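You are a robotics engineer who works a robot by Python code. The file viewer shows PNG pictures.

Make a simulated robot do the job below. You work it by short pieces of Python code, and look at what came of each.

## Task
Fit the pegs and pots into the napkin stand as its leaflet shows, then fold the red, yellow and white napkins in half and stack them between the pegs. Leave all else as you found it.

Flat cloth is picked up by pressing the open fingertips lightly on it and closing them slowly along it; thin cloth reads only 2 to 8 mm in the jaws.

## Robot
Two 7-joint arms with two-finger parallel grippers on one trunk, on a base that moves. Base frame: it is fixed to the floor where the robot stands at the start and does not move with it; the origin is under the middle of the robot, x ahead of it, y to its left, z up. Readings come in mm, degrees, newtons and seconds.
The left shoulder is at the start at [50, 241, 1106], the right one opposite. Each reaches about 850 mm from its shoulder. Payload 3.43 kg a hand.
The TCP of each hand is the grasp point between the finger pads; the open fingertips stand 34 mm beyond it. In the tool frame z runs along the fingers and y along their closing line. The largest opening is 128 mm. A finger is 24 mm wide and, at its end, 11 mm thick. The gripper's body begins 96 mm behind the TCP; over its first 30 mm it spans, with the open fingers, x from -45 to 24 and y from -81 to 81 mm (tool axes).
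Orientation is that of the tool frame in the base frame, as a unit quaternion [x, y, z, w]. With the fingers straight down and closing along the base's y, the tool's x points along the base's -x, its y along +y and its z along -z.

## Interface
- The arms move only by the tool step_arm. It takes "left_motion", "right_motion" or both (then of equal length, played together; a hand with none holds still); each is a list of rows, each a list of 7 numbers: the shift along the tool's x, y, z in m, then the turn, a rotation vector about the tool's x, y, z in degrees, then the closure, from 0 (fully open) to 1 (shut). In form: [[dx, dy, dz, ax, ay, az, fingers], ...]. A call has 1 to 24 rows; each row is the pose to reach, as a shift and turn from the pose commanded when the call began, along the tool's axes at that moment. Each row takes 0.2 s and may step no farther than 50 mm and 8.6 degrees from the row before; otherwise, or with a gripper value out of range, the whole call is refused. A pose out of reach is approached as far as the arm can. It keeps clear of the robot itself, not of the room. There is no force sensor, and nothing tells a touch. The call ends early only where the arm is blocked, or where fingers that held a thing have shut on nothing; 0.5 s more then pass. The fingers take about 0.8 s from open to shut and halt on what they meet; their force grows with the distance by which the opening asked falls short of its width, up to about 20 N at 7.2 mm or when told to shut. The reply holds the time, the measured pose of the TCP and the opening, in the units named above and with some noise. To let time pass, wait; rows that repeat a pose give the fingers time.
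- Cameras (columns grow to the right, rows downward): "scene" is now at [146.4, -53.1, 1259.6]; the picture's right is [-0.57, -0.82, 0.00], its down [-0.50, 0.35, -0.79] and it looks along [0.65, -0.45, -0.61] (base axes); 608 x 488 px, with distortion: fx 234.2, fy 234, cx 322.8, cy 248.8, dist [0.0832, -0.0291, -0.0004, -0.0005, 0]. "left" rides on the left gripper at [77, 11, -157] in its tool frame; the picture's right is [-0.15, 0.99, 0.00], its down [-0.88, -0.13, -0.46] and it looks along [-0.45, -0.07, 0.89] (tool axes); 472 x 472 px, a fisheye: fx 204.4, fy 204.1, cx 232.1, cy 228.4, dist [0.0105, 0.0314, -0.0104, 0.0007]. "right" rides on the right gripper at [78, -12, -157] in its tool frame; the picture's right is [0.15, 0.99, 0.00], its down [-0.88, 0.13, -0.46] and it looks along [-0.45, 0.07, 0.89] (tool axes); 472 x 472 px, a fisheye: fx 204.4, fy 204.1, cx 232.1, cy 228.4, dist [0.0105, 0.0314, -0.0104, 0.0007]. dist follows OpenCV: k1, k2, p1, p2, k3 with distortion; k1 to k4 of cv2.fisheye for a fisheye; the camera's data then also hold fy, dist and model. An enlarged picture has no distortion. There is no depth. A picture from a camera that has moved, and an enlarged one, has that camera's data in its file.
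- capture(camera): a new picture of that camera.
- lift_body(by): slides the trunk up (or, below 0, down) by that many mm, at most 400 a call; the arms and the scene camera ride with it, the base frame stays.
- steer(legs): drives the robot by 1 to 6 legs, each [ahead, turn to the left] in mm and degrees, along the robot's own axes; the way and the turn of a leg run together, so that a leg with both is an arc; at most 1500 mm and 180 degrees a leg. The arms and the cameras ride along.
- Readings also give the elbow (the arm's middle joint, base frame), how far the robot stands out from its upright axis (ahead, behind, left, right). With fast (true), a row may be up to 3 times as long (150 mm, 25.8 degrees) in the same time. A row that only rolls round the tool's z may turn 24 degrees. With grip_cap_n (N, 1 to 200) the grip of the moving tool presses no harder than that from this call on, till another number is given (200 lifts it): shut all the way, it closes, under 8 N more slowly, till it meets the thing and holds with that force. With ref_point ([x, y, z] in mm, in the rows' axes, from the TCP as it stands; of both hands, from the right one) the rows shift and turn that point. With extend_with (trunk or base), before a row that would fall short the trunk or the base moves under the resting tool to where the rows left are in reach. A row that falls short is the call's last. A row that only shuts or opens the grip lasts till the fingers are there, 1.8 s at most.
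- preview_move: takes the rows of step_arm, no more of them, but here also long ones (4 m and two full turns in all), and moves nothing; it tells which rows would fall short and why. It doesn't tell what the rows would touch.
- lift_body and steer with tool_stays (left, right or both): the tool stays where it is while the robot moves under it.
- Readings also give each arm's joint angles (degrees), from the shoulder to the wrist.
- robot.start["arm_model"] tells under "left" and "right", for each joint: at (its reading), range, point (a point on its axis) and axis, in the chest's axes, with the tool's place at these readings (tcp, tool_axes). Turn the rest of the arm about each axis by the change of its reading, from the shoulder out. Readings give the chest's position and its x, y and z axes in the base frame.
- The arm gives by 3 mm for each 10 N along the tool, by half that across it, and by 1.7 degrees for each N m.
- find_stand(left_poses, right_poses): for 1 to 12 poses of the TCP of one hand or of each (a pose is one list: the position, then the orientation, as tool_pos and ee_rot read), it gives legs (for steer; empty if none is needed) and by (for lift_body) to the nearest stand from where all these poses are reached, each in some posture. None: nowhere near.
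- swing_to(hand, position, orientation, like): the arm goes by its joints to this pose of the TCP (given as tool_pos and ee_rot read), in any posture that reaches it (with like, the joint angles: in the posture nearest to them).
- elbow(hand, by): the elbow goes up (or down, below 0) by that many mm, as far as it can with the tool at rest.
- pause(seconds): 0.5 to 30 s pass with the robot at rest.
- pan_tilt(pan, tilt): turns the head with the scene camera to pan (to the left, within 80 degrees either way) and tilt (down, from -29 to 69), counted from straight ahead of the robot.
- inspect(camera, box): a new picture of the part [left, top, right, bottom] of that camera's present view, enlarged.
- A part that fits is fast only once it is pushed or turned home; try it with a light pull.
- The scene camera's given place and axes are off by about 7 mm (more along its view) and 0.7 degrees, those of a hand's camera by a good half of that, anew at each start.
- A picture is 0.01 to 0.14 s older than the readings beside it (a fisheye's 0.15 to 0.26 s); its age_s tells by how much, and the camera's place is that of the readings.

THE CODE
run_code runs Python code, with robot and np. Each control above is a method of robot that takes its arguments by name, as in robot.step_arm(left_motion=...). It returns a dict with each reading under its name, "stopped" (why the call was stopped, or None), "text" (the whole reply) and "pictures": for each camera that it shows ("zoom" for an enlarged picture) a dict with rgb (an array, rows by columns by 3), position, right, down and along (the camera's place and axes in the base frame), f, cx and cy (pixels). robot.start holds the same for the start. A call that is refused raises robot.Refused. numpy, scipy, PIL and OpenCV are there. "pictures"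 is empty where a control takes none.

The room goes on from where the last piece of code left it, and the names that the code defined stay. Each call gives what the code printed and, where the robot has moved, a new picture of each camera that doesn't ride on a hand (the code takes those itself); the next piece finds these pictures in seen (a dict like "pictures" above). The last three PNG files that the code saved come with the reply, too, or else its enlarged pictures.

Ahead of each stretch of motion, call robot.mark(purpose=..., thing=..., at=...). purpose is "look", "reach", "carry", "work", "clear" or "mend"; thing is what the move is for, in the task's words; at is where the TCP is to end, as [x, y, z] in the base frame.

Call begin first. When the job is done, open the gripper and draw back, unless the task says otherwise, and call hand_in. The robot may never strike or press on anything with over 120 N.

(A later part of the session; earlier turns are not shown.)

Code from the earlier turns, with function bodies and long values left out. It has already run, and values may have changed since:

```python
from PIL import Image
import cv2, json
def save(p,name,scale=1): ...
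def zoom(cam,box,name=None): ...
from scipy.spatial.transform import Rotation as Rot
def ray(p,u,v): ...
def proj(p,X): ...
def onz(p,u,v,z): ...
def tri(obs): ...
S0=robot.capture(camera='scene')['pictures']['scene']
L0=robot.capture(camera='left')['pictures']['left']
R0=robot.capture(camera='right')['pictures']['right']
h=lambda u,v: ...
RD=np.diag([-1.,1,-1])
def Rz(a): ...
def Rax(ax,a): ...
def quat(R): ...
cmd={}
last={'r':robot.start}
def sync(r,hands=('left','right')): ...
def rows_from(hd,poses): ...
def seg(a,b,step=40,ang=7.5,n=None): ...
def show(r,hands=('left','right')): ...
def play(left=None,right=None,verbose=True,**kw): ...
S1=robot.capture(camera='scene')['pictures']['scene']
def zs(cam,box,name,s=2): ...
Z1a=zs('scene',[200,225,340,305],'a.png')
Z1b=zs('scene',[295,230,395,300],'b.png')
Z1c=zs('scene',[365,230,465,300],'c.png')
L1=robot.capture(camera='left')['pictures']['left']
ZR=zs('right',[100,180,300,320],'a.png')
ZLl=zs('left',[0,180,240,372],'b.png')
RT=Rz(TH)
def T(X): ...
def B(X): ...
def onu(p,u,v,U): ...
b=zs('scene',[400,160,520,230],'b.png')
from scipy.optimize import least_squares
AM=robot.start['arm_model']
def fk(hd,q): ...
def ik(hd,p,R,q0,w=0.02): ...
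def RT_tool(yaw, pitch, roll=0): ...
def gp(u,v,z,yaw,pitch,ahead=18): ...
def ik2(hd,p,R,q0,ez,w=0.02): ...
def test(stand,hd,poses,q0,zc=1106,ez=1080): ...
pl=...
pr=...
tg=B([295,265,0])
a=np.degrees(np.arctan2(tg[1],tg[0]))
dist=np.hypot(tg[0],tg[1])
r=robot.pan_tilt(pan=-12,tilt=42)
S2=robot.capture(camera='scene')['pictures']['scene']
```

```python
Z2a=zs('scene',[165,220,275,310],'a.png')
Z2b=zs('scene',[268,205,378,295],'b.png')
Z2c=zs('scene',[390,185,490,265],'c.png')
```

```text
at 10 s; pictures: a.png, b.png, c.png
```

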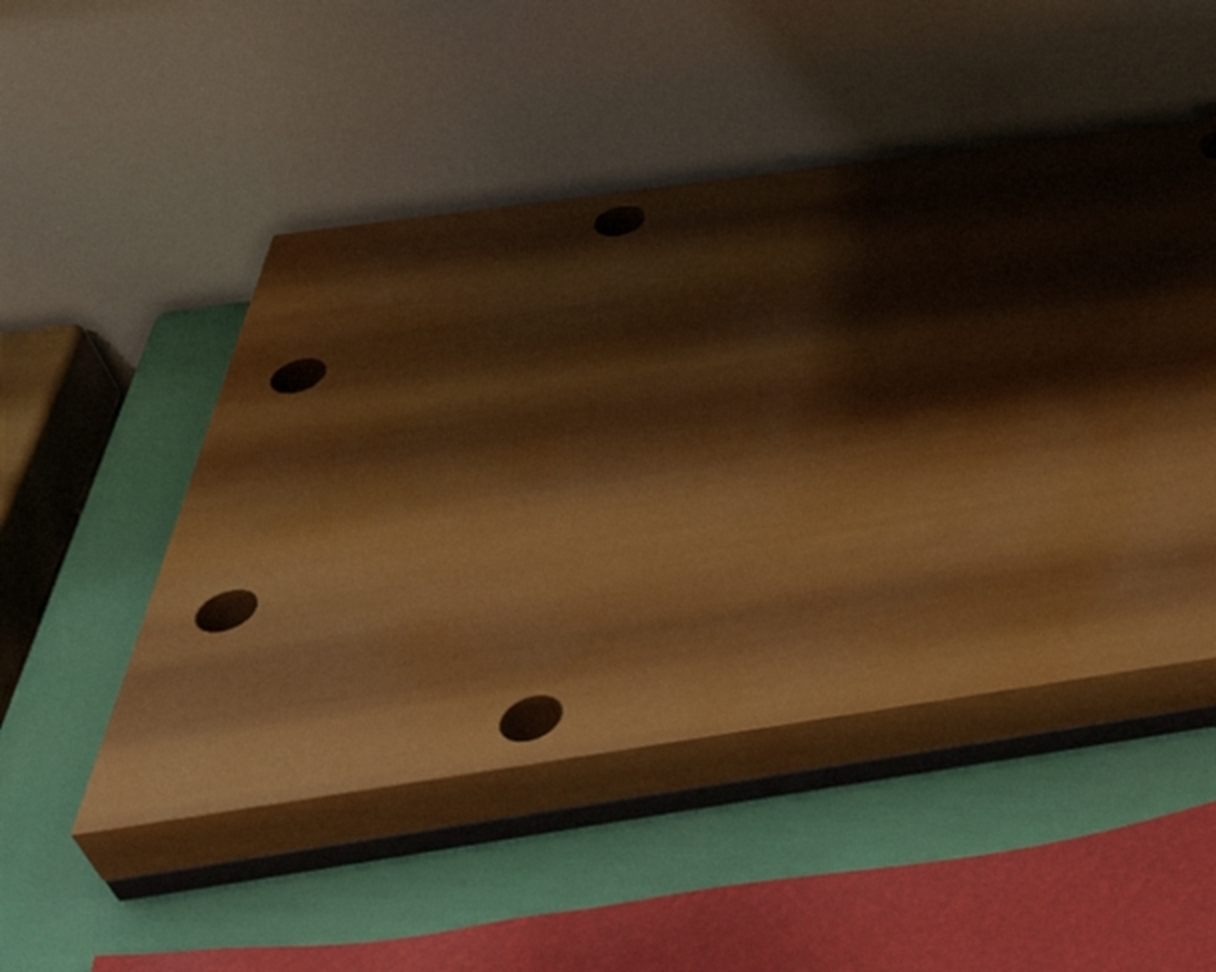

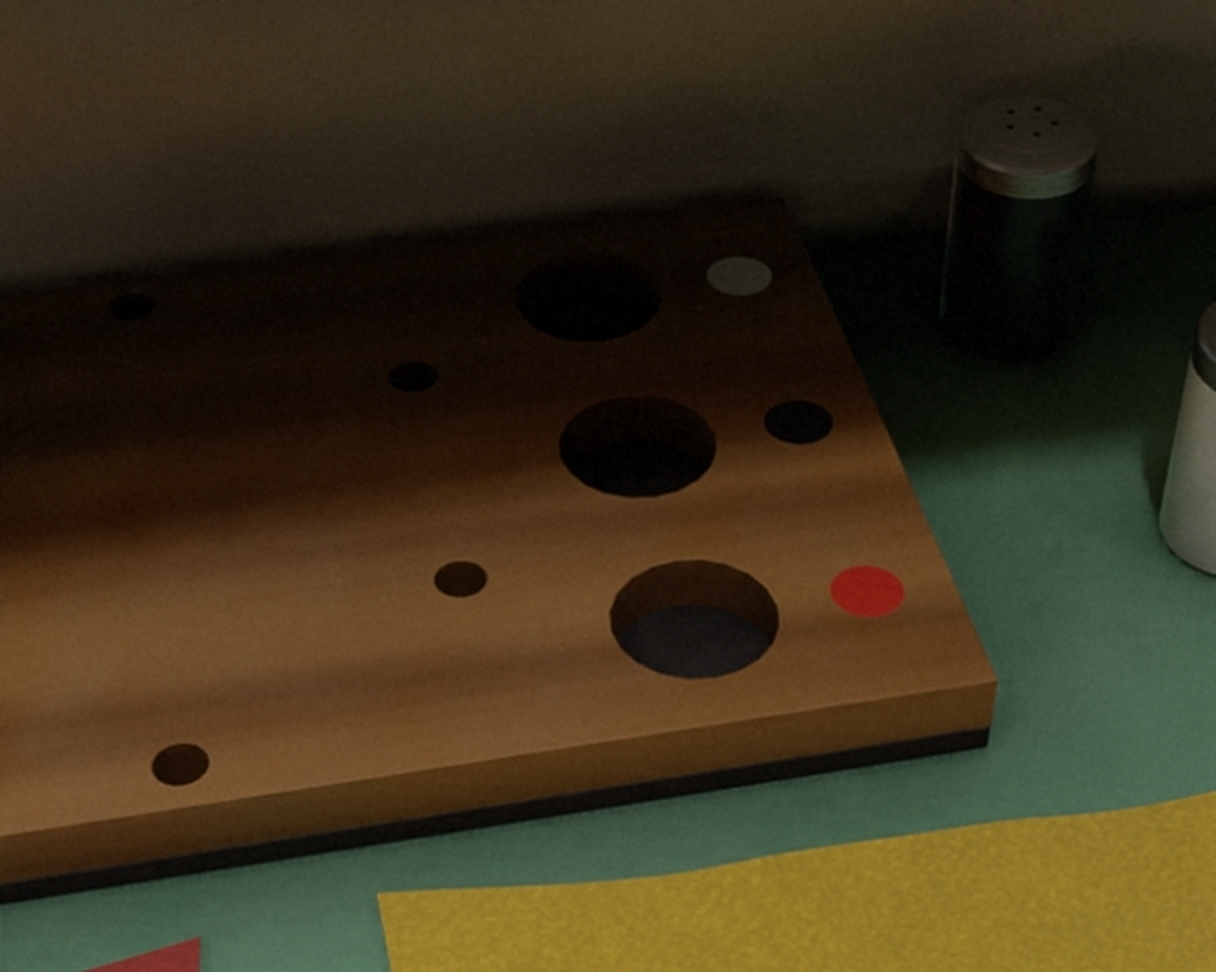

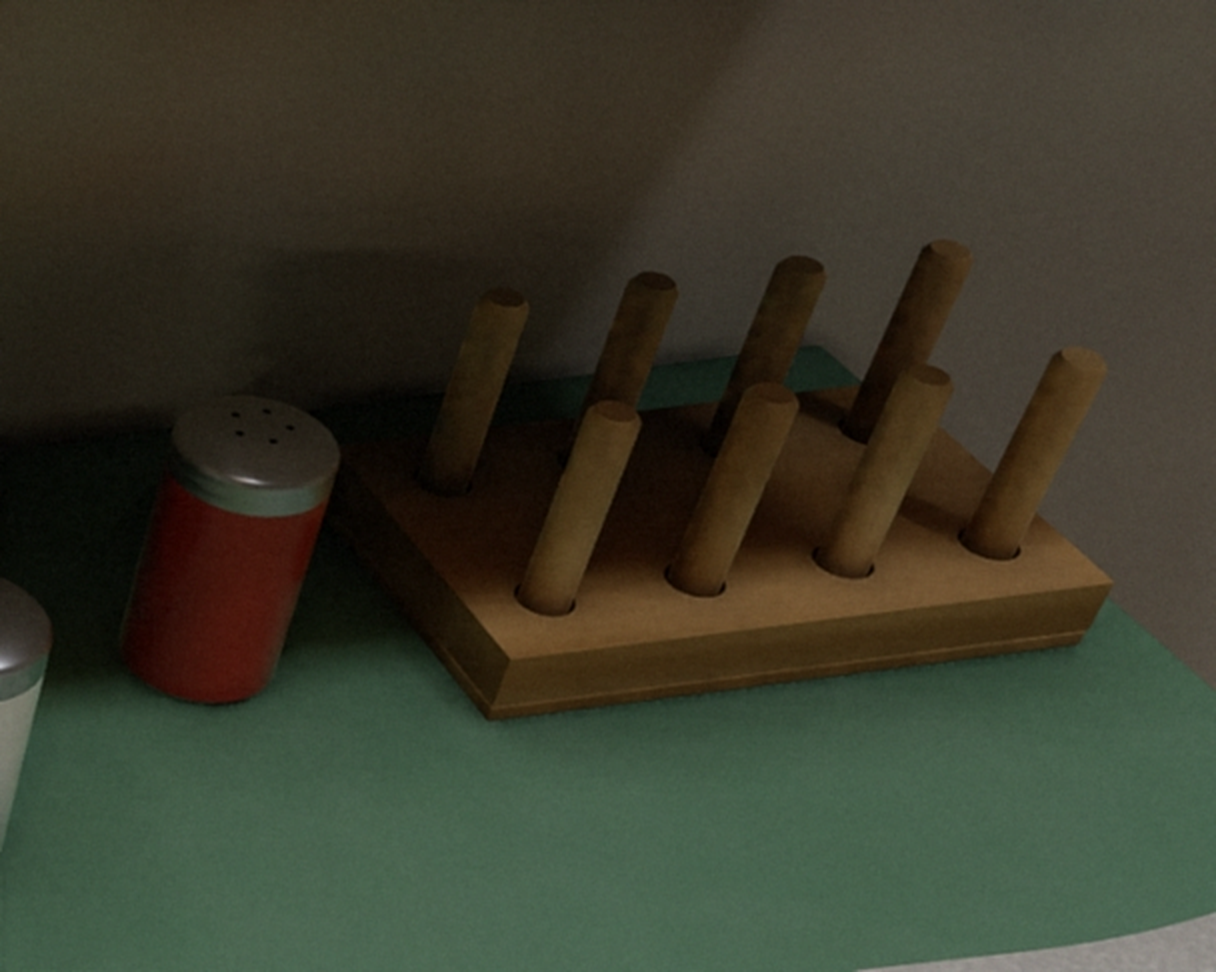

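```python
CAL={c:np.zeros(6) for c in ('scene','left','right')}
def tag(p,cam,Rtool=None):
    p['cam']=cam
    p['F']=np.stack([p['right'],p['down'],p['along']],1) if cam=='scene' else Rtool
    return p
def C(p,x=None):
    x=CAL[p['cam']] if x is None else x
    F=p['F'];Rw=Rot.from_rotvec(F@np.radians(x[3:])).as_matrix()
    q=dict(p);q['position']=p['position']+F@x[:3]
    for k in('right','down','along'):q[k]=Rw@p[k]
    return q
for p in (S0,S1,S2,Z1a,Z1b,Z1c,Z2a,Z2b,Z2c): tag(p,'scene')
for p in (L0,L1,ZLl): tag(p,'left',RD)
for p in (R0,ZR): tag(p,'right',RD)
def zoom(cam,box,name=None):
    p=robot.inspect(camera=cam,box=[int(round(b)) for b in box])['pictures']['zoom']
    if name: save(p,name)
    return tag(p,cam,None if cam=='scene' else cmd[cam][1].copy())
def cap(cam):
    return tag(robot.capture(camera=cam)['pictures'][cam],cam,None if cam=='scene' else cmd[cam][1].copy())
from scipy.ndimage import map_coordinates,gaussian_filter
def fitcircle(p,u,v,z,rad,dark=True,it=3,sig=1.0):
    # fit a horizontal circle (at height z) to the edge around pixel (u,v); returns centre pixel, radius, rms
    pc=C(p);g=gaussian_filter(np.sqrt(p['rgb'].astype(float).sum(2)+6),sig)
    c=onz(pc,u,v,z);an=np.linspace(0,2*np.pi,72,endpoint=False);D=np.stack([np.cos(an),np.sin(an),0*an],1)
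    for k in range(it):
        w=2.5 if k==0 else 1.3
        rs=np.linspace(rad-w,rad+w,41)
        P=c+D[:,None,:]*rs[None,:,None];uv=proj(pc,P.reshape(-1,3))
        I=map_coordinates(g,[uv[:,1],uv[:,0]],order=1,mode='nearest').reshape(72,-1)
        G=np.gradient(gaussian_filter(I,(1,1.5)),axis=1)*(1 if dark else -1)
        j=G.argmax(1);wt=np.clip(G.max(1),0,None);wt=wt/wt.max();rr=rs[j]
        A=np.c_[D[:,:2],np.ones(72)];w0=np.sqrt(wt)
        for _ in range(4):
            s=np.linalg.lstsq(A*w0[:,None],rr*w0,rcond=None)[0];e=rr-A@s;w0=np.sqrt(wt/(1+(e/0.25)**2))
        c=c+np.r_[s[:2],0];rad=s[2]
    return proj(pc,c)[0],rad,np.median(abs(e))
OBS=[]
def ob(p,n,uv,s=0.7): OBS.append((p,n,np.array(uv,float),s))
for p,D in [(Z1a,dict(F1=(274,556),F2=(654,575),B1=(429,365),B2=(752,377),L1=(161,491),L2=(244,404),R1=(852,522),R2=(885,431),hr=(968,560),hk=(989,480),hw=(1006,410))),
            (Z2a,dict(F1=(531,718),B1=(619,221),L1=(226,611),L2=(298,375))),
            (Z2b,dict(F2=(180,764),B2=(131,306),R1=(460,579),R2=(413,376),hr=(694,619),hk=(637,446),hw=(587,296)))]:
    for n,q in D.items():
        uv,rad,e=fitcircle(p,*h(*q),820,20.3 if n[0]=='h' else 6.4)
        print(n,(uv-h(*q)).round(1),round(rad,2),round(e,2));ob(p,n,uv,0.5)
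for n,q1,q2 in zip(['p1','p2','p3','p4','p5','p6','p7','p8'],[(474,387),(620,395),(764,401),(910,409),(443,310),(581,317),(717,322),(857,329)],[(613,411),(772,393),(928,376),(1080,359),(505,297),(654,281),(801,265),(948,249)]):
    ob(Z1c,n,h(*q1));ob(Z2c,n,h(*q2))
for n,L in dict(sFL=[(Z1a,51,565),(Z2a,72,835)],sFR=[(Z1a,1123,617),(Z2b,997,681)],sBL=[(Z1a,265,347),(Z2a,274,237)],tFL=[(Z1a,63,611),(Z2a,120,900)],tFR=[(Z1a,1121,663),(Z2b,988,746)],
   kFR=[(Z1c,965,615),(Z2c,1112,582),(ZLl,272,390)],kFL=[(Z1c,390,585),(Z2c,512,659)],tkL=[(Z1c,382,639),(Z2c,490,720)],
   twBL=[(Z1c,68,797),(ZLl,439,369)],twBR=[(Z1c,1038,856),(ZLl,270,347)],tyBL=[(Z1a,740,667),(Z2b,378,894)],trBR=[(Z1a,637,668),(Z2b,201,938)],trBL=[(Z1a,41,630),(Z2a,95,956)],
   twFR=[(ZLl,192,221),(ZR,294,409),(L0,146,463),(S2,1198,698)],twFL=[(ZLl,407,254),(S1,755,707),(S2,957,744)],
   shFL=[(S1,361,365),(S2,123,306)]).items():
    for p,u,v in L: ob(p,n,h(u,v),0.8)
LM={}
def ba(verbose=True,posesig=(0.5,0.06)):
    names=sorted({o[1] for o in OBS});pics=[]
    for o in OBS:
        if not any(o[0] is q for q in pics):pics.append(o[0])
    # pictures taken from one pose share a small pose error
    keys=[];pk={}
    for p in pics:
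        k=None
        for i,(c,pos) in enumerate(keys):
            if c==p['cam'] and np.linalg.norm(pos-p['position'])<1.0:k=i
        if k is None: keys.append((p['cam'],p['position']));k=len(keys)-1
        pk[id(p)]=k
    for n in names:
        if n not in LM:
            oo=[(C(o[0]),*o[2]) for o in OBS if o[1]==n]
            LM[n]=tri(oo)[0] if len(oo)>1 else onz(*oo[0],820)
    cams=list(CAL);ni={n:i for i,n in enumerate(names)}
    x0=np.r_[np.concatenate([CAL[c] for c in cams]),820,798,np.concatenate([LM[n] for n in names]),np.zeros(6*len(keys))]
    o1=20;o2=20+3*len(names)
    byp=[(p,[o for o in OBS if o[0] is p]) for p in pics]
    byp=[(p,np.array([ni[o[1]] for o in oo]),np.array([o[2] for o in oo]),np.array([o[3] for o in oo])) for p,oo in byp]
    top=[ni[n] for n in names if n[0] in 'FBLRhd' or n in('sFL','sFR','sBL','sBR')];tab=[ni[n] for n in names if n in('tFL','tFR','tkL')]
    def f(x,split=False):
        X=x[o1:o2].reshape(-1,3);dp=x[o2:].reshape(-1,6);res=[]
        for p,idx,uv,s in byp:
            i=cams.index(p['cam'])
            res.append(((proj(C(p,x[6*i:6*i+6]+dp[pk[id(p)]]),X[idx])-uv)/s[:,None]).ravel())
        if split: return res
        pri=np.r_[x[:6]/[4,4,7,.45,.45,.45],x[6:18]/([2.5]*3+[.25]*3+[2.5]*3+[.25]*3),(X[top,2]-x[18])/0.1,(X[tab,2]-x[19])/0.4,(dp/([posesig[0]]*3+[posesig[1]]*3)).ravel()]
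        return np.r_[np.concatenate(res),pri]
    s=least_squares(f,x0,loss='soft_l1',f_scale=2,x_scale='jac');x=s.x
    for i,c in enumerate(cams):CAL[c]=x[6*i:6*i+6]
    for n in names:LM[n]=x[o1+3*ni[n]:o1+3*ni[n]+3]
    sd=np.sqrt(np.diag(np.linalg.pinv(s.jac.T@s.jac)))
    print('cost',s.cost,'n',len(OBS),'ztop',x[18],'ztab',x[19],sd[18:20])
    for i,c in enumerate(cams):print(c,CAL[c],'sd',sd[6*i:6*i+6])
    for (p,idx,uv,ss),rr in zip(byp,f(x,True)):
        for i,e in zip(idx,rr.reshape(-1,2)):
            if np.linalg.norm(e)>3: print('  outlier',p['cam'],names[i],e)
    if verbose:
        for n in names:print(n,T(LM[n]),sd[o1+3*ni[n]:o1+3*ni[n]+3])
ba()
```

```text
F1 [-0.   0.1] 5.9 0.13
F2 [ 0.2 -0.2] 5.9 0.1
B1 [ 0.2 -0.1] 5.66 0.21
B2 [0.5 0.2] 6.0 0.18
L1 [ 0.2 -0.1] 5.86 0.16
L2 [-0.  0.] 5.77 0.12
R1 [-0.2  0.1] 5.93 0.09
R2 [-0.2 -0.2] 5.96 0.23
hr [ 0.3 -0.1] 19.72 0.13
hk [-0.1 -0.5] 19.63 0.15
hw [ 0.3 -0.4] 19.73 0.23
F1 [-0.2 -0. ] 6.29 0.06
B1 [ 0.1 -0.3] 6.23 0.07
L1 [ 0.1 -0.3] 6.28 0.06
L2 [0.  0.1] 6.19 0.07
F2 [-0.  0.] 6.28 0.06
B2 [0.4 0.1] 6.11 0.15
R1 [ 0.1 -0.2] 6.24 0.06
R2 [-0.   0.2] 6.34 0.07
hr [-0.1 -0.8] 20.06 0.07
hk [ 0.1 -0.8] 20.03 0.12
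hw [ 0.4 -0.1] 19.97 0.07
cost 8.210455767000772 n 74 ztop 820.1261252269455 ztab 797.5267845145453 [3.05 3.  ]
scene [ 0.89 -1.68  2.98  0.37 -0.21  0.31] sd [2.97 2.88 4.25 0.18 0.19 0.17]
left [-1.09 -0.06 -1.07 -0.01 -0.08 -0.31] sd [2.23 2.28 2.33 0.19 0.21 0.19]
right [-0.02  1.12  0.44 -0.07  0.02 -0.04] sd [2.21 2.34 2.35 0.24 0.23 0.25]
B1 [1028.72  420.53  820.13] [4.03 3.69 3.06]
B2 [1027.23  260.92  820.13] [3.57 3.21 3.06]
F1 [856.   422.02 820.13] [3.49 3.53 3.06]
F2 [854.65 262.27 820.13] [3.05 3.03 3.05]
L1 [903.29 493.52 820.13] [3.86 3.84 3.06]
L2 [982.81 492.77 820.13] [4.12 3.91 3.06]
R1 [900.74 190.08 820.13] [3.01 2.9  3.06]
R2 [980.25 189.52 820.13] [3.25 2.99 3.06]
hk [940.36 136.94 820.13] [3.05 2.84 3.06]
hr [875.51 137.36 820.13] [2.89 2.77 3.05]
hw [1004.71  136.64  820.12] [3.27 2.92 3.06]
kFL [ 909.22 -165.08  816.09] [3.03 2.59 3.09]
kFR [ 904.5  -323.45  816.55] [3.21 2.73 3.11]
p1 [ 929.45 -185.07  870.7 ] [3.03 2.57 3.11]
p2 [ 928.57 -225.61  870.3 ] [3.07 2.58 3.12]
p3 [ 926.16 -264.47  871.1 ] [3.11 2.61 3.13]
p4 [ 924.89 -304.    870.95] [3.17 2.66 3.14]
p5 [ 978.04 -186.21  871.07] [3.2  2.69 3.2 ]
p6 [ 978.1  -226.78  870.13] [3.24 2.7  3.2 ]
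p7 [ 976.27 -265.7   870.7 ] [3.28 2.73 3.21]
p8 [ 974.95 -305.67  870.69] [3.33 2.78 3.22]
sBL [1041.35  509.37  820.12] [4.47 4.06 3.06]
sFL [843.6  511.43 820.12] [3.81 3.88 3.06]
sFR [839.9   72.74 820.12] [2.78 2.65 3.06]
shFL [ 800.83  481.21 1145.7 ] [24.7   7.41  7.06]
tFL [843.4  511.   797.49] [3.95 3.93 3.02]
tFR [840.06  72.88 797.56] [2.84 2.61 3.  ]
tkL [ 908.82 -165.06  797.53] [3.01 2.55 3.  ]
trBL [830.07 513.17 796.76] [4.19 3.95 3.62]
trBR [822.54 262.92 797.37] [3.21 3.02 3.25]
twBL [817.49 -65.83 802.42] [4.88 3.67 4.46]
twBR [ 817.52 -315.21  798.32] [4.41 4.44 4.22]
twFL [574.2  -59.75 796.45] [2.71 3.06 3.47]
twFR [ 567.47 -306.54  797.75] [2.6  3.49 4.09]
tyBL [826.48 222.46 797.38] [3.12 2.93 3.21]
at 10 s; pictures: none, as the robot has not moved
```

```python
tag(a,'scene') if isinstance(a,dict) else None
print(type(a),type(b))
tag(b,'scene')
Z2d=zs('scene',[440,110,520,170],'a.png')
Z2e=zs('scene',[50,90,220,200],'b.png')
print('table back',T(onz(C(Z2a),*h(157,314),797.5)),T(onz(C(Z2c),*h(820,346),797.5)))
```

```text
<class 'numpy.float64'> <class 'dict'>
table back [1044.68  548.29  797.5 ] [1036.96 -342.67  797.5 ]
at 10 s; pictures: a.png, b.png
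```

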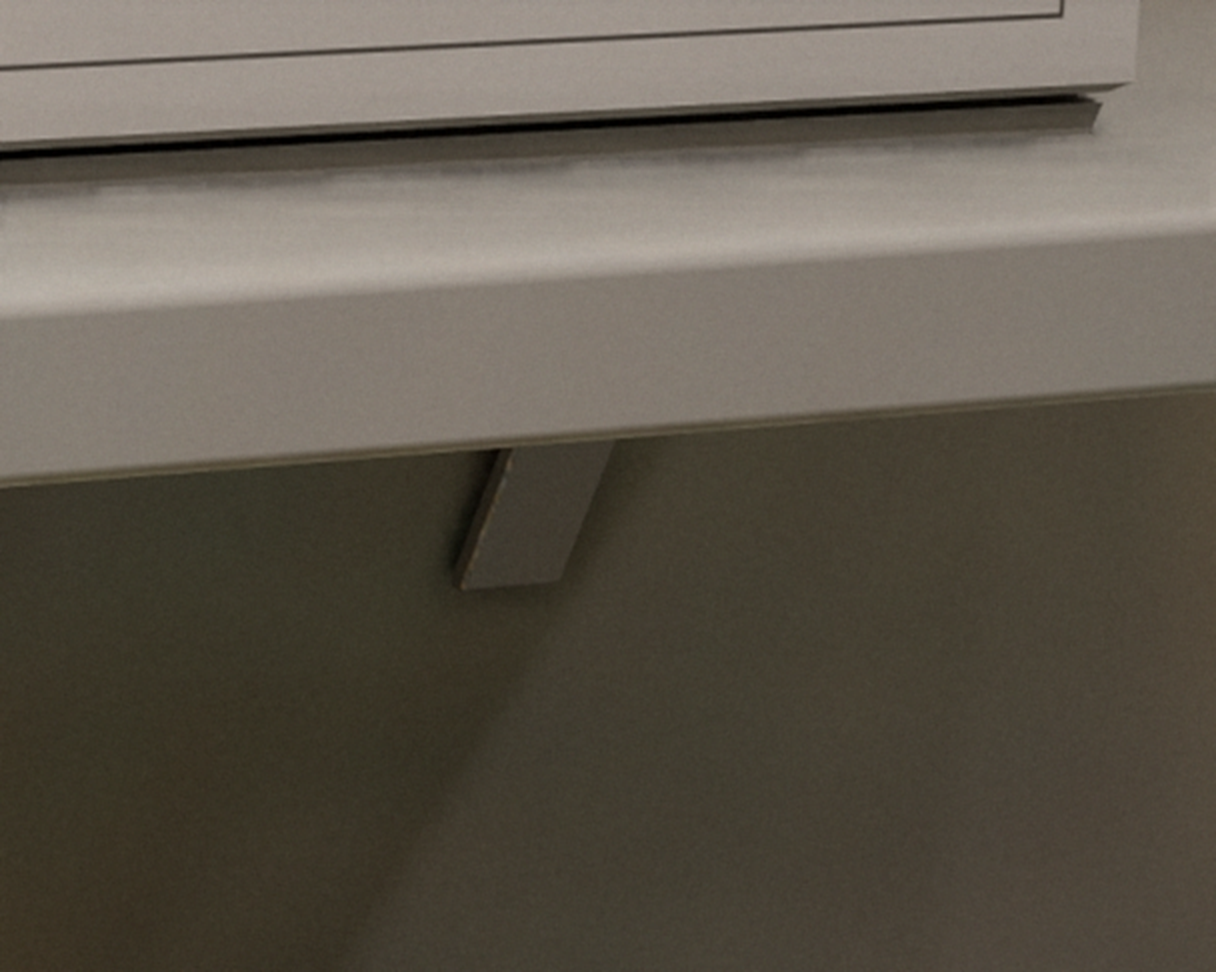

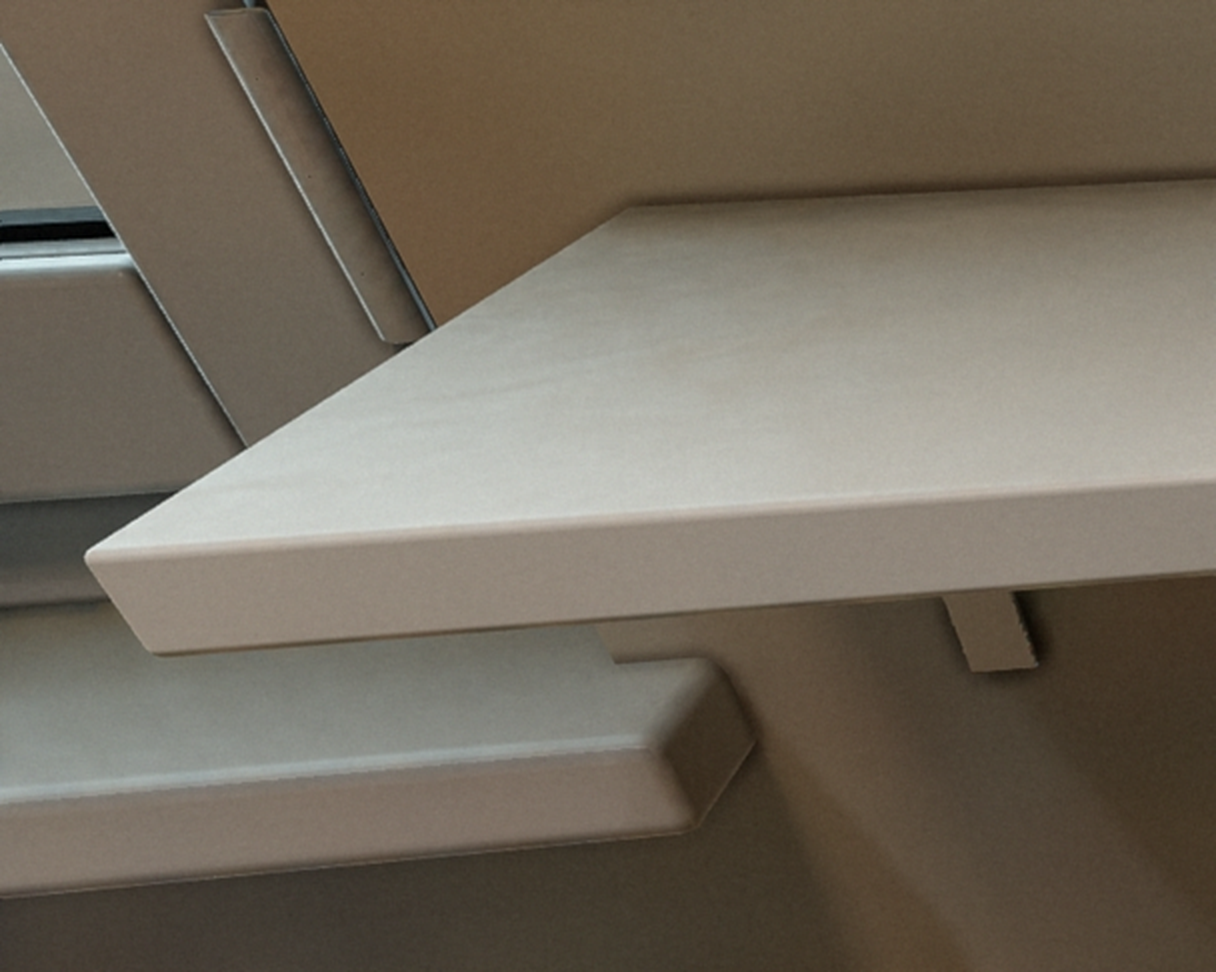

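```python
def t3(*o):
    X,e=tri([(C(p),*h(u,v)) for p,u,v in o]);return T(X),e
print('bracket',t3((b,340,629),(Z2d,463,589)),t3((b,398,631),(Z2d,560,580)))
print('bracketL',t3((S1,478,407),(Z2e,972,671)))
print('shelf FL',t3((S1,361,365),(Z2e,86,553)),t3((S1,363,377),(Z2e,152,656)))
for U in (800,810,820): print(U,onu(C(Z2e),*h(152,656),U),onu(C(Z2d),*h(600,440),U),onu(C(b),*h(1020,478),U),onu(C(ZLl),*h(250,762),U))
for U in (1045,1055,1065): print(U,onu(C(Z2e),*h(628,207),U),onu(C(b),*h(607,241),U))
for U in (800,810,820): print(U,onu(C(Z2e),*h(86,551),U),onu(C(b),*h(1039,408),U))
```

```text
bracket (array([1041.07, -289.42, 1014.76]), [0.2, 0.2]) (array([1041.22, -308.97, 1014.58]), [0.4, 0.4])
bracketL (array([1019.63,  430.63, 1027.92]), [1.1, 1.1])
shelf FL (array([ 803.17,  481.9 , 1145.33]), [0.7, 0.7]) (array([ 793.87,  476.91, 1131.42]), [0.3, 0.3])
800 [ 800.    481.48 1129.13] [ 800.    -78.48 1126.53] [ 800.   -350.01 1127.36] [ 800.     50.89 1128.23]
810 [ 810.    488.35 1125.57] [ 810.    -87.89 1122.9 ] [ 810.   -356.05 1124.99] [ 810.     46.1  1127.64]
820 [ 820.    495.22 1122.01] [ 820.    -97.31 1119.26] [ 820.   -362.1  1122.63] [ 820.     41.31 1127.05]
1045 [1045.    477.96 1145.94] [1045.   -349.02 1143.89]
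1055 [1055.    481.91 1144.14] [1055.   -353.36 1142.37]
1065 [1065.    485.87 1142.35] [1065.   -357.71 1140.85]
800 [ 800.    480.42 1146.34] [ 800.   -349.21 1143.93]
810 [ 810.    487.26 1143.28] [ 810.   -355.24 1141.82]
820 [ 820.    494.09 1140.22] [ 820.   -361.27 1139.72]
at 10 s; pictures: none, as the robot has not moved
```

```python
def lm(n): return T(LM[n])
def mk(pitch=55):
    d={}
    for n,y in dict(p1=-5,p4=-10,p8=-10).items(): d[n]=gp(*lm(n)[:2],856,y,pitch,25)
    d['mid']=gp(840,50,915,10,pitch,25)
    for n,y in dict(B1=12,B2=8,F1=30,F2=20,L2=35,L1=30,R1=15,R2=15,hr=5,hw=5).items(): d[n]=gp(*lm(n)[:2],858,y,pitch,25)
    d['potw']=gp(900,-15,845,0,pitch,15)
    return d
for st,zc in [((295,265,0),1066),((295,265,6),1066)]:
    print(st,zc);test(st,'right',mk(),[70,40,-80,100,-130,50,-110],zc,1060)
def Bp(pose,g): return (B(pose[0]),RT@pose[1],g)
P=mk()
print(robot.preview_move(right_motion=rows_from('right',[Bp(gp(880,-180,900,-5,55,25),.8),Bp(P['p1'],.8),Bp(P['mid'],1),Bp(gp(900,380,900,12,55,25),1),Bp(P['B1'],1)]))['text'])
```

```text
(295, 265, 0) 1066
p1 err 0.0 [  87.   76.  -98.  100. -135.   37. -125.] elb [ 440. -272. 1059.] wr [ 716. -166. 1006.] d 422
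p4 err 0.0 [  86.   80.  -96.   86. -118.   29. -146.] elb [ 419. -278. 1059.] wr [ 714. -267. 1006.] d 474
p8 err 0.0 [  88.   70.  -99.   73. -110.   27. -152.] elb [ 469. -261. 1059.] wr [ 764. -269. 1006.] d 515
mid err 0.0 [  87.   66.  -87.  132. -140.   63. -112.] elb [ 488. -252. 1060.] wr [ 629.   13. 1065.] d 285
B1 err 0.0 [  90.  -20. -109.   35. -125.   45. -112.] elb [ 629.  149. 1059.] wr [ 820.  376. 1008.] d 594
B2 err 0.0 [  90.   11. -100.   72. -141.   54. -104.] elb [ 653.  -16. 1060.] wr [ 816.  231. 1008.] d 517
F1 err 0.0 [  89.    4. -100.   95. -147.   61.  -99.] elb [ 656.   19. 1060.] wr [ 671.  315. 1008.] d 441
F2 err 0.0 [  89.   28. -101.  117. -151.   67.  -94.] elb [ 627. -106. 1060.] wr [ 654.  189. 1008.] d 355
L2 err 0.0 [  90.  -16. -105.   44. -117.   33. -133.] elb [ 638.  127. 1059.] wr [ 808.  370. 1008.] d 581
L1 err 0.0 [  90.  -10. -101.   70. -140.   52. -106.] elb [ 646.   99. 1060.] wr [ 718.  387. 1008.] d 524
R1 err 0.0 [  89.   37. -100.  113. -150.   61.  -99.] elb [ 604. -147. 1060.] wr [ 694.  135. 1008.] d 371
R2 err 0.0 [  89.   31. -100.   94. -143.   50. -108.] elb [ 621. -119. 1060.] wr [ 774.  134. 1008.] d 447
hr err 0.0 [  89.   42. -101.  121. -152.   72.  -91.] elb [ 589. -168. 1060.] wr [ 663.  119. 1008.] d 336
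hw err 0.0 [  89.   32. -100.   90. -144.   54. -104.] elb [ 619. -122. 1060.] wr [ 792.  118. 1008.] d 460
potw err 0.0 [  89.   62. -104.  115. -153.   53. -100.] elb [ 508. -240. 1059.] wr [694. -15. 989.] d 360
(295, 265, 6) 1066
p1 err 0.0 [  77.   87.  -88.  105. -136.   37. -126.] elb [ 440. -272. 1058.] wr [ 716. -166. 1006.] d 403
p4 err 0.0 [  71.   90.  -82.   90. -118.   28. -145.] elb [ 419. -276. 1063.] wr [ 714. -267. 1006.] d 459
p8 err 0.0 [  85.   81.  -96.   78. -112.   27. -151.] elb [ 468. -264. 1058.] wr [ 764. -269. 1006.] d 499
mid err 0.0 [  85.   76.  -85.  137. -140.   64. -112.] elb [ 493. -255. 1059.] wr [ 629.   13. 1065.] d 260
B1 err 0.0 [  90.   -8. -104.   50. -135.   52. -105.] elb [ 667.  123. 1059.] wr [ 820.  376. 1008.] d 570
B2 err 0.0 [  89.   21. -100.   80. -144.   58. -101.] elb [ 675.  -29. 1060.] wr [ 816.  231. 1008.] d 492
F1 err 0.0 [  89.   12. -100.  101. -148.   65.  -96.] elb [ 680.   19. 1060.] wr [ 671.  315. 1008.] d 418
F2 err 0.0 [  89.   36. -101.  122. -153.   71.  -92.] elb [ 649. -107. 1060.] wr [ 654.  189. 1008.] d 330
L2 err 0.0 [  90.   -5. -102.   56. -128.   38. -123.] elb [ 671.  108. 1059.] wr [ 808.  370. 1008.] d 557
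L1 err 0.0 [  90.   -2. -100.   77. -143.   56. -102.] elb [ 674.   94. 1060.] wr [ 718.  387. 1008.] d 502
R1 err 0.0 [  89.   46. -101.  119. -151.   64.  -97.] elb [ 621. -152. 1060.] wr [ 694.  135. 1008.] d 346
R2 err 0.0 [  89.   40. -100.  100. -146.   53. -106.] elb [ 637. -128. 1060.] wr [ 774.  134. 1008.] d 421
hr err 0.0 [  89.   50. -102.  126. -154.   75.  -89.] elb [ 606. -172. 1059.] wr [ 663.  119. 1008.] d 311
hw err 0.0 [  89.   41. -100.   97. -146.   57. -102.] elb [ 634. -133. 1060.] wr [ 792.  118. 1008.] d 435
potw err 0.0 [  89.   72. -104.  121. -154.   55.  -99.] elb [ 514. -245. 1059.] wr [694. -15. 989.] d 337
right hand would fall short: row 4, 5 (row 4: joint 1, 2 at its end (1 is at the shoulder); short by 216.0 mm and 1.0 degrees; the last pose is in reach with the trunk moved by -100.0 mm; with extend_with the robot looks for a place from which the rows are in reach)
at 10 s; pictures: scene
```

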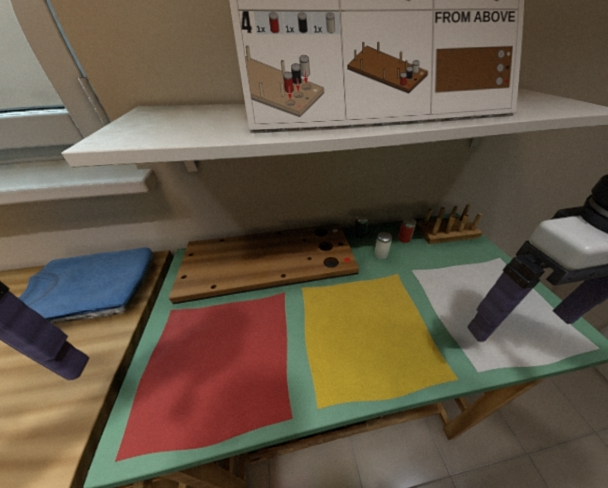

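```python
def chest(r=None):
    r=r or last['r'];return np.array(r['chest position']),np.array(r['chest axes']).T
last['r']=r
oc,Rc=chest();print(Rc)
oc2=oc-[0,0,40]
pre=gp(850,-178,895,-5,60,26)
q,e=ik2('right',Rc.T@(B(pre[0])-oc2),Rc.T@RT@pre[1],np.array([70,70,-80,100,-130,50,-110.]),-25)
print(q,e)
q0=np.array(r['right_joint angles'])
for t in np.linspace(0,1,7):
    P_,R_,pts=fk('right',q0+(q-q0)*t)
    print(T(Rc@P_+oc2).round(),'elb',T(Rc@pts[3]+oc2).round(),'wr',T(Rc@pts[5]+oc2).round())
qpre=q
```

```text
[[ 0.94  0.34  0.  ]
 [-0.34  0.94  0.  ]
 [ 0.    0.    1.  ]]
[ 132.16   93.28 -138.7   121.05 -142.94   41.02 -121.71] 0.004984336810006898
[584. -68. 932.] elb [ 372. -279. 1130.] wr [ 583.  -68. 1168.]
[ 635. -102.  922.] elb [ 351. -282. 1120.] wr [ 587.  -99. 1153.]
[ 682. -136.  913.] elb [ 337. -284. 1104.] wr [ 591. -126. 1131.]
[ 725. -164.  907.] elb [ 332. -286. 1085.] wr [ 597. -145. 1105.]
[ 764. -180.  904.] elb [ 335. -286. 1069.] wr [ 605. -155. 1077.]
[ 799. -183.  905.] elb [ 343. -286. 1057.] wr [ 615. -158. 1050.]
[ 828. -176.  908.] elb [ 353. -286. 1051.] wr [ 624. -158. 1026.]
at 10 s; pictures: none, as the robot has not moved
```

```python
pre=gp(882,-181,880,-5,62,26)
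q,e=ik2('right',Rc.T@(B(pre[0])-oc2),Rc.T@RT@pre[1],np.array([70,70,-80,100,-130,50,-110.]),-12,w=0.5)
print(q,e)
for t in np.linspace(0,1,5):
    P_,R_,pts=fk('right',q0+(q-q0)*t)
    print(T(Rc@P_+oc2).round(),'elb',T(Rc@pts[3]+oc2).round(),'wr',T(Rc@pts[5]+oc2).round())
robot.mark(purpose='reach',thing='peg',at=B(pre[0]).round().tolist())
r=robot.lift_body(by=-40);sync(r)
r=robot.swing_to(hand='right',position=B(pre[0]).tolist(),orientation=quat(RT@pre[1]),like=[float(v) for v in q]);last['r']=r
print(r['text'])
cmd['right']=[B(pre[0]),RT@pre[1],0.0];show(r)
Ra=cap('right');save(Ra,'right.png',2)
```

```text
[  68.91   86.71  -80.11  114.67 -150.84   36.41 -113.72] 0.15197910730936293
[584. -68. 932.] elb [ 372. -279. 1130.] wr [ 583.  -68. 1168.]
[ 676. -114.  913.] elb [ 357. -283. 1108.] wr [ 601. -110. 1137.]
[ 753. -162.  902.] elb [ 356. -286. 1084.] wr [ 619. -140. 1095.]
[ 814. -187.  897.] elb [ 365. -286. 1065.] wr [ 636. -156. 1048.]
[ 859. -179.  892.] elb [ 383. -284. 1055.] wr [ 652. -161. 1003.]
time: 14.9
left_tool_pos: [776.9, 308.9, 969.7]
left_ee_rot: [0.174, 0.985, -0.001, 0.001]
left_width: 127.9
left_joint angles: [102.8, 69.5, -75.1, 125.6, -69.9, 108.7, -120.2]
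left_elbow: [709.0, 583.0, 1103.0]
right_tool_pos: [745.7, -462.4, 892.2]
right_ee_rot: [0.186, 0.835, -0.114, 0.505]
right_width: 127.9
right_joint angles: [56.1, 86.4, -67.8, 114.7, -152.5, 36.5, -113.1]
right_elbow: [262.0, -397.0, 1055.0]
trunk travel left (down, up): [-237.0, 164.0]
robot x, y, heading: [369.6, 147.0, -19.8]
stands out: [600.0, 280.0, 590.0, 610.0]
chest position: [368.2, 148.4, 1069.5]
chest axes: [[0.9403, -0.3402, 0.0001], [0.3402, 0.9403, -0.0002], [0.0, 0.0002, 1.0]]
head pan, tilt: [-12.0, 42.0]
t 14.9 stopped: None
  left [776.9, 308.9, 969.7] err [ 0.1  0.3 -0.6] rerr [0. 0. 0.] w 127.9 J [102.8, 69.5, -75.1, 125.6, -69.9, 108.7, -120.2] elb [709.0, 583.0, 1103.0]
  right [745.7, -462.4, 892.2] err [-0.4  -0.36 -0.01] rerr [-0.28 -0.27 -0.2 ] w 127.9 J [56.1, 86.4, -67.8, 114.7, -152.5, 36.5, -113.1] elb [262.0, -397.0, 1055.0]
at 15 s; pictures: scene, right.png
```

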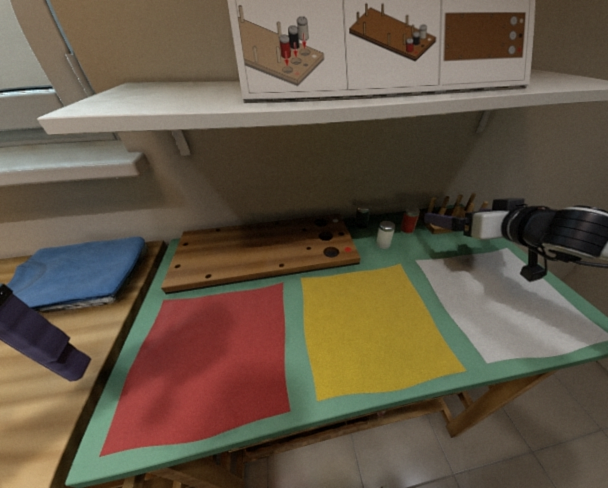

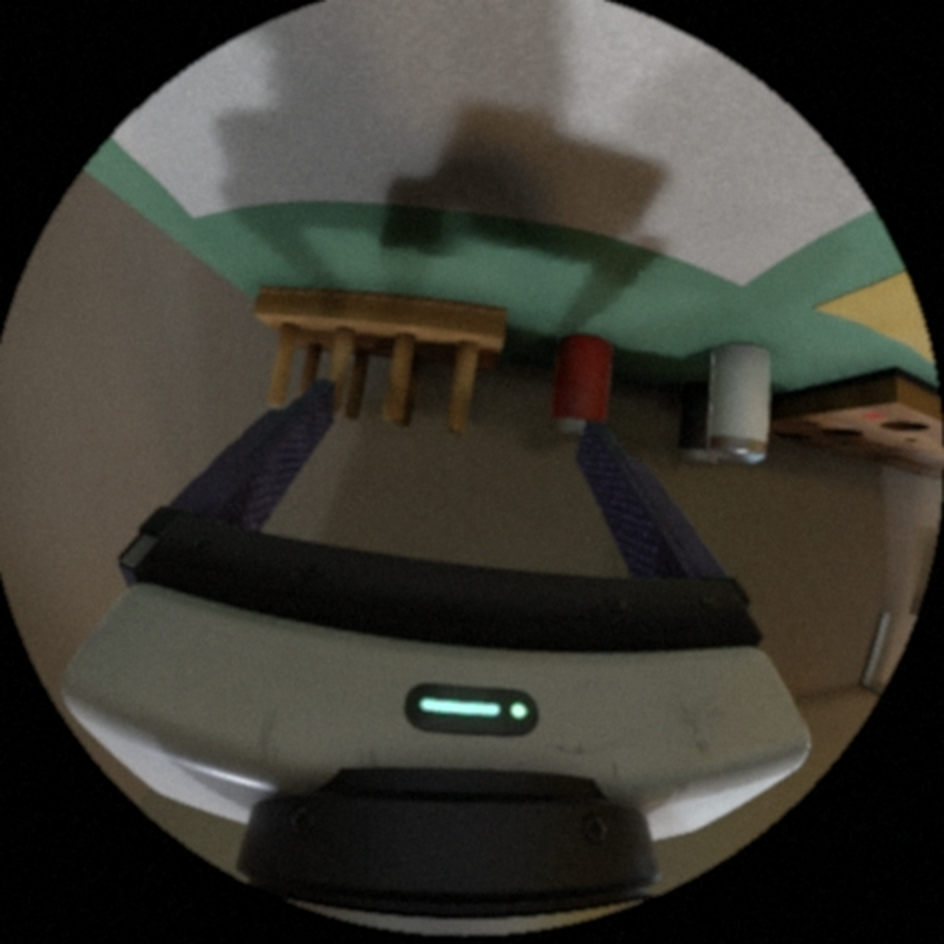

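```python
def zat(cam,X,half,name=None,s=2,gam=0.7,marks=None):
    p=cap(cam);u,v=proj(C(p),X)[0];W,H=p['rgb'].shape[1],p['rgb'].shape[0]
    hv=half*H/W
    u=np.clip(u,half,W-half);v=np.clip(v,hv,H-hv)
    z=zoom(cam,[u-half,v-hv,u+half,v+hv])
    if name: view(z,name,s,gam,marks)
    return z
def view(z,name,s=2,gam=0.7,marks=None):
    im=(255*(z['rgb']/255.)**gam).astype(np.uint8)
    im=np.array(Image.fromarray(im).resize((im.shape[1]*s,im.shape[0]*s),Image.LANCZOS))
    if marks is not None:
        for X in marks:
            X=np.array(X)
            if (X-z['position'])@z['along']<10: continue
            u,v=(proj(C(z),X)[0]+.5)*s-.5
            if abs(u)<5000 and abs(v)<5000: cv2.circle(im,(int(round(u)),int(round(v))),2,(0,255,255),-1)
    Image.fromarray(im).save(name)
Ra1=zat('right',B([930,-240,845]),75,'a.png',marks=list(LM.values()))
Ra2=zat('right',B([920,-30,830]),70,'b.png',marks=list(LM.values()))
Ra3=zat('right',B([900,110,815]),45,'c.png',marks=list(LM.values()))
```

```text
at 15 s; pictures: a.png, b.png, c.png
```

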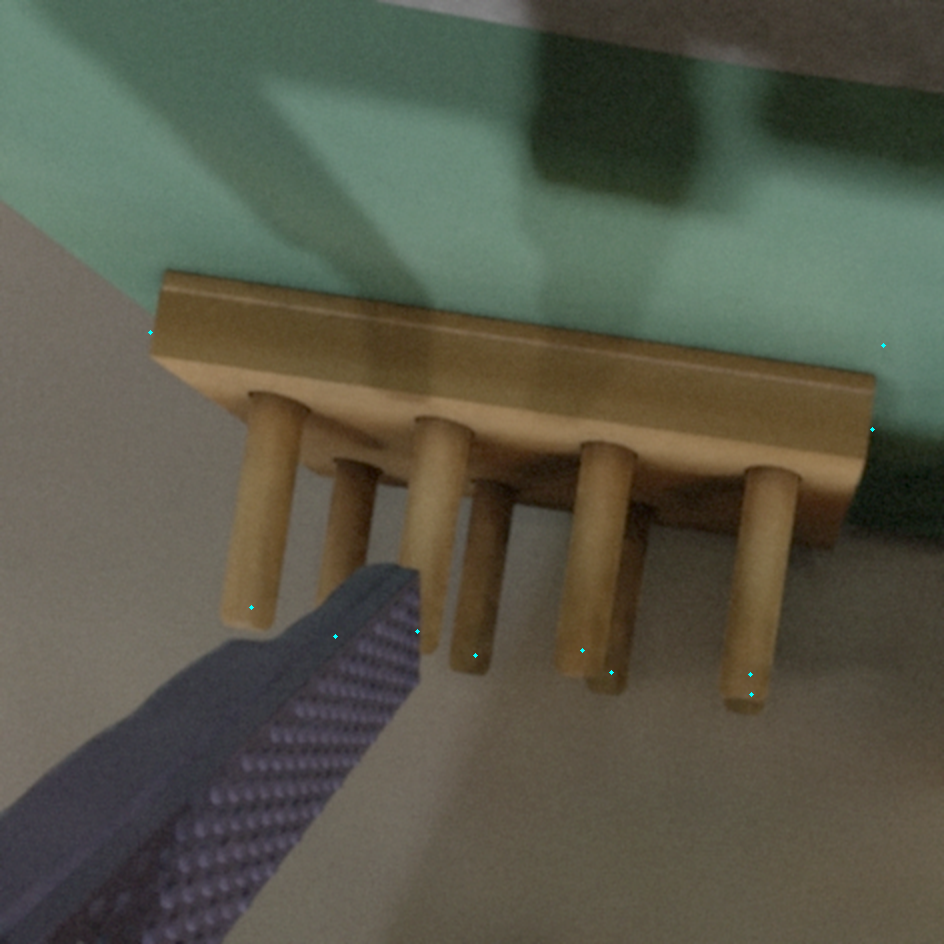

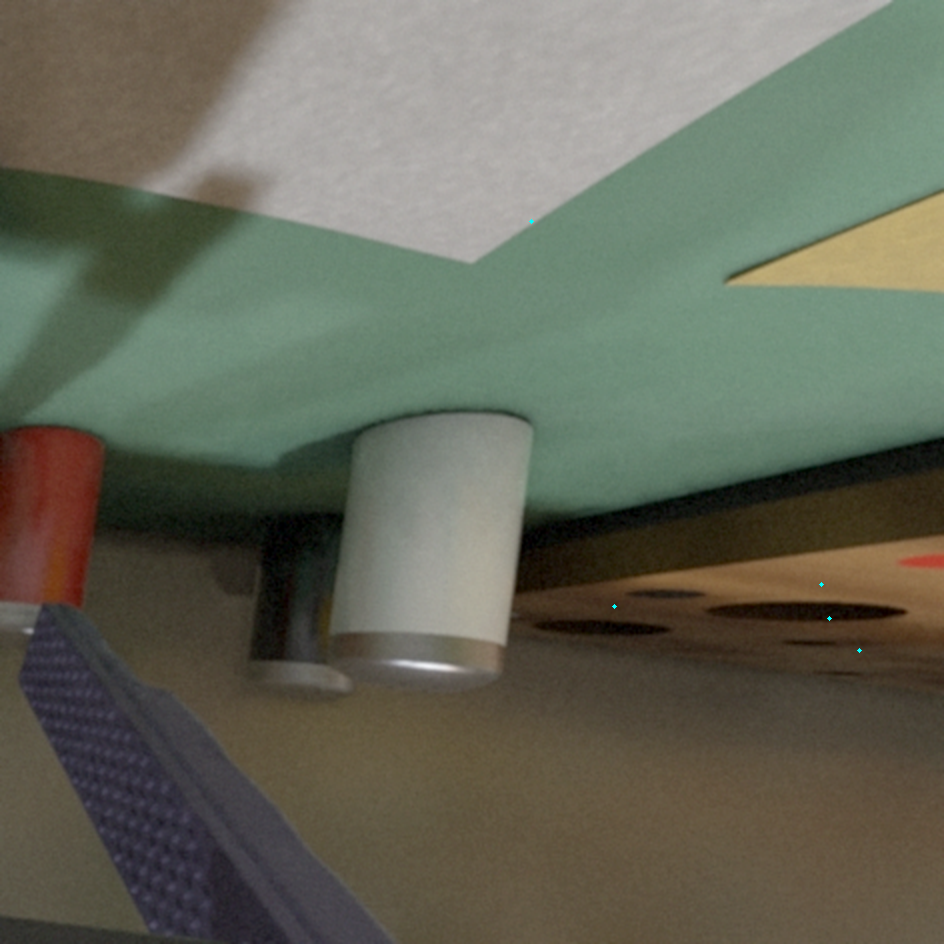

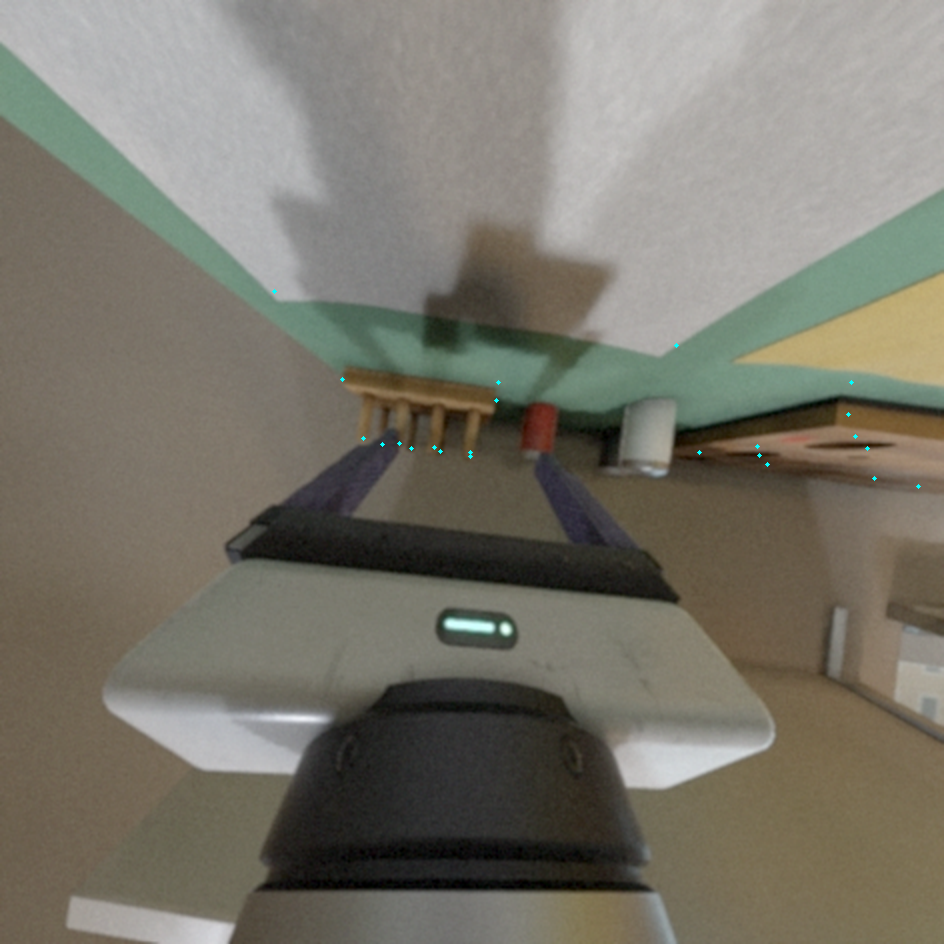

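```python
for n,q in dict(kFR=(150,354),kFL=(863,460),tkL=(876,376),p1=(745,697),p2=(581,671),p4=(246,623),p5=(745,707),p6=(607,689),p7=(470,668)).items(): ob(Ra1,n,h(*q),1.2)
ob(Ra2,'twBL',h(472,263));ob(Ra2,'hk',h(806,611),1);ob(Ra2,'hw',h(602,627),1)
for n,q in dict(twBL=(661,357),twBR=(276,301),tFR=(839,397),sFR=(836,428),hr=(850,445)).items(): ob(Ra3,n,h(*q),1)
ba()
def toolpose(hd,r=None):
    r=r or last['r'];return np.array(r[hd+'_tool_pos']),Rot.from_quat(r[hd+'_ee_rot']).as_matrix()
def intool_y(p,u,v,y,tp=None):
    P_,R_=tp or toolpose(p['cam']);o,d=ray(p,u,v);o=R_.T@(o-P_);d=R_.T@d;return o+d*(y-o[1])/d[1]
def intool_z(p,u,v,z,tp=None):
    P_,R_=tp or toolpose(p['cam']);o,d=ray(p,u,v);o=R_.T@(o-P_);d=R_.T@d;return o+d*(z-o[2])/d[2]
for p,q in [(Ra1,(418,572)),(Ra1,(419,681)),(Ra2,(45,604)),(Ra2,(20,682))]:
    print(intool_z(p,*h(*q),34),intool_z(C(p),*h(*q),34))
```

```text
cost 21.21582391902857 n 91 ztop 824.3404964094315 ztab 801.3137212864954 [2.17 2.12]
scene [ 1.72 -5.62  0.81  0.35 -0.16  0.4 ] sd [2.63 2.75 3.   0.16 0.16 0.13]
left [-0.83 -0.05 -2.17  0.13 -0.09 -0.29] sd [2.13 2.25 2.48 0.18 0.21 0.17]
right [ 3.28  0.27 -0.9   0.13 -0.21 -0.42] sd [2.22 1.76 1.46 0.18 0.2  0.14]
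B1 [1030.11  418.98  824.34] [3.68 3.1  2.17]
B2 [1028.18  259.23  824.34] [3.16 2.61 2.17]
F1 [857.3  420.76 824.34] [3.07 3.06 2.17]
F2 [855.55 260.88 824.34] [2.57 2.55 2.17]
L1 [904.79 492.27 824.34] [3.47 3.34 2.17]
L2 [984.37 491.38 824.34] [3.75 3.36 2.17]
R1 [901.48 188.58 824.34] [2.51 2.38 2.17]
R2 [981.   187.88 824.34] [2.78 2.42 2.17]
hk [940.81 135.42 824.35] [2.51 2.29 2.17]
hr [876.   135.92 824.35] [2.31 2.27 2.17]
hw [1005.37  134.94  824.33] [2.75 2.34 2.17]
kFL [ 909.62 -166.94  819.95] [2.04 2.04 2.15]
kFR [ 904.96 -325.81  819.8 ] [1.99 2.36 2.2 ]
p1 [ 929.68 -186.86  874.52] [2.02 2.07 2.18]
p2 [ 928.68 -227.32  874.1 ] [1.99 2.12 2.19]
p3 [ 926.63 -266.65  874.61] [2.01 2.25 2.25]
p4 [ 925.7  -306.7   874.07] [1.96 2.26 2.21]
p5 [ 979.26 -188.68  874.19] [2.21 2.17 2.25]
p6 [ 978.45 -228.82  873.83] [2.18 2.2  2.24]
p7 [ 977.28 -268.35  873.85] [2.16 2.28 2.25]
p8 [ 975.42 -308.    874.15] [2.18 2.44 2.31]
sBL [1042.99  507.9   824.34] [4.11 3.46 2.17]
sFL [845.1  510.31 824.34] [3.38 3.43 2.17]
sFR [840.59  71.22 824.32] [2.11 2.16 2.17]
shFL [ 800.7   478.78 1150.66] [24.54  7.13  6.66]
tFL [845.25 510.14 801.3 ] [3.54 3.47 2.16]
tFR [841.18  71.27 801.3 ] [2.17 2.13 2.13]
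tkL [ 909.19 -166.87  801.34] [2.04 2.04 2.12]
trBL [831.35 511.94 801.2 ] [3.86 3.5  2.99]
trBR [823.52 261.62 801.48] [2.81 2.57 2.59]
twBL [824.8  -68.62 801.42] [2.03 1.93 2.12]
twBR [ 818.04 -317.39  801.48] [2.39 2.94 2.75]
twFL [574.77 -61.23 799.17] [1.85 2.82 3.03]
twFR [ 566.92 -307.46  800.81] [1.39 2.33 3.24]
tyBL [827.42 221.12 801.42] [2.7  2.48 2.55]
[ 12.64 -67.58  34.  ] [ 14.33 -67.64  34.  ]
[ -9.75 -67.42  34.  ] [ -8.25 -67.34  34.  ]
[11.48 62.69 34.  ] [14.23 63.41 34.  ]
[-11.51  62.52  34.  ] [-8.92 63.44 34.  ]
at 15 s; pictures: none, as the robot has not moved
```

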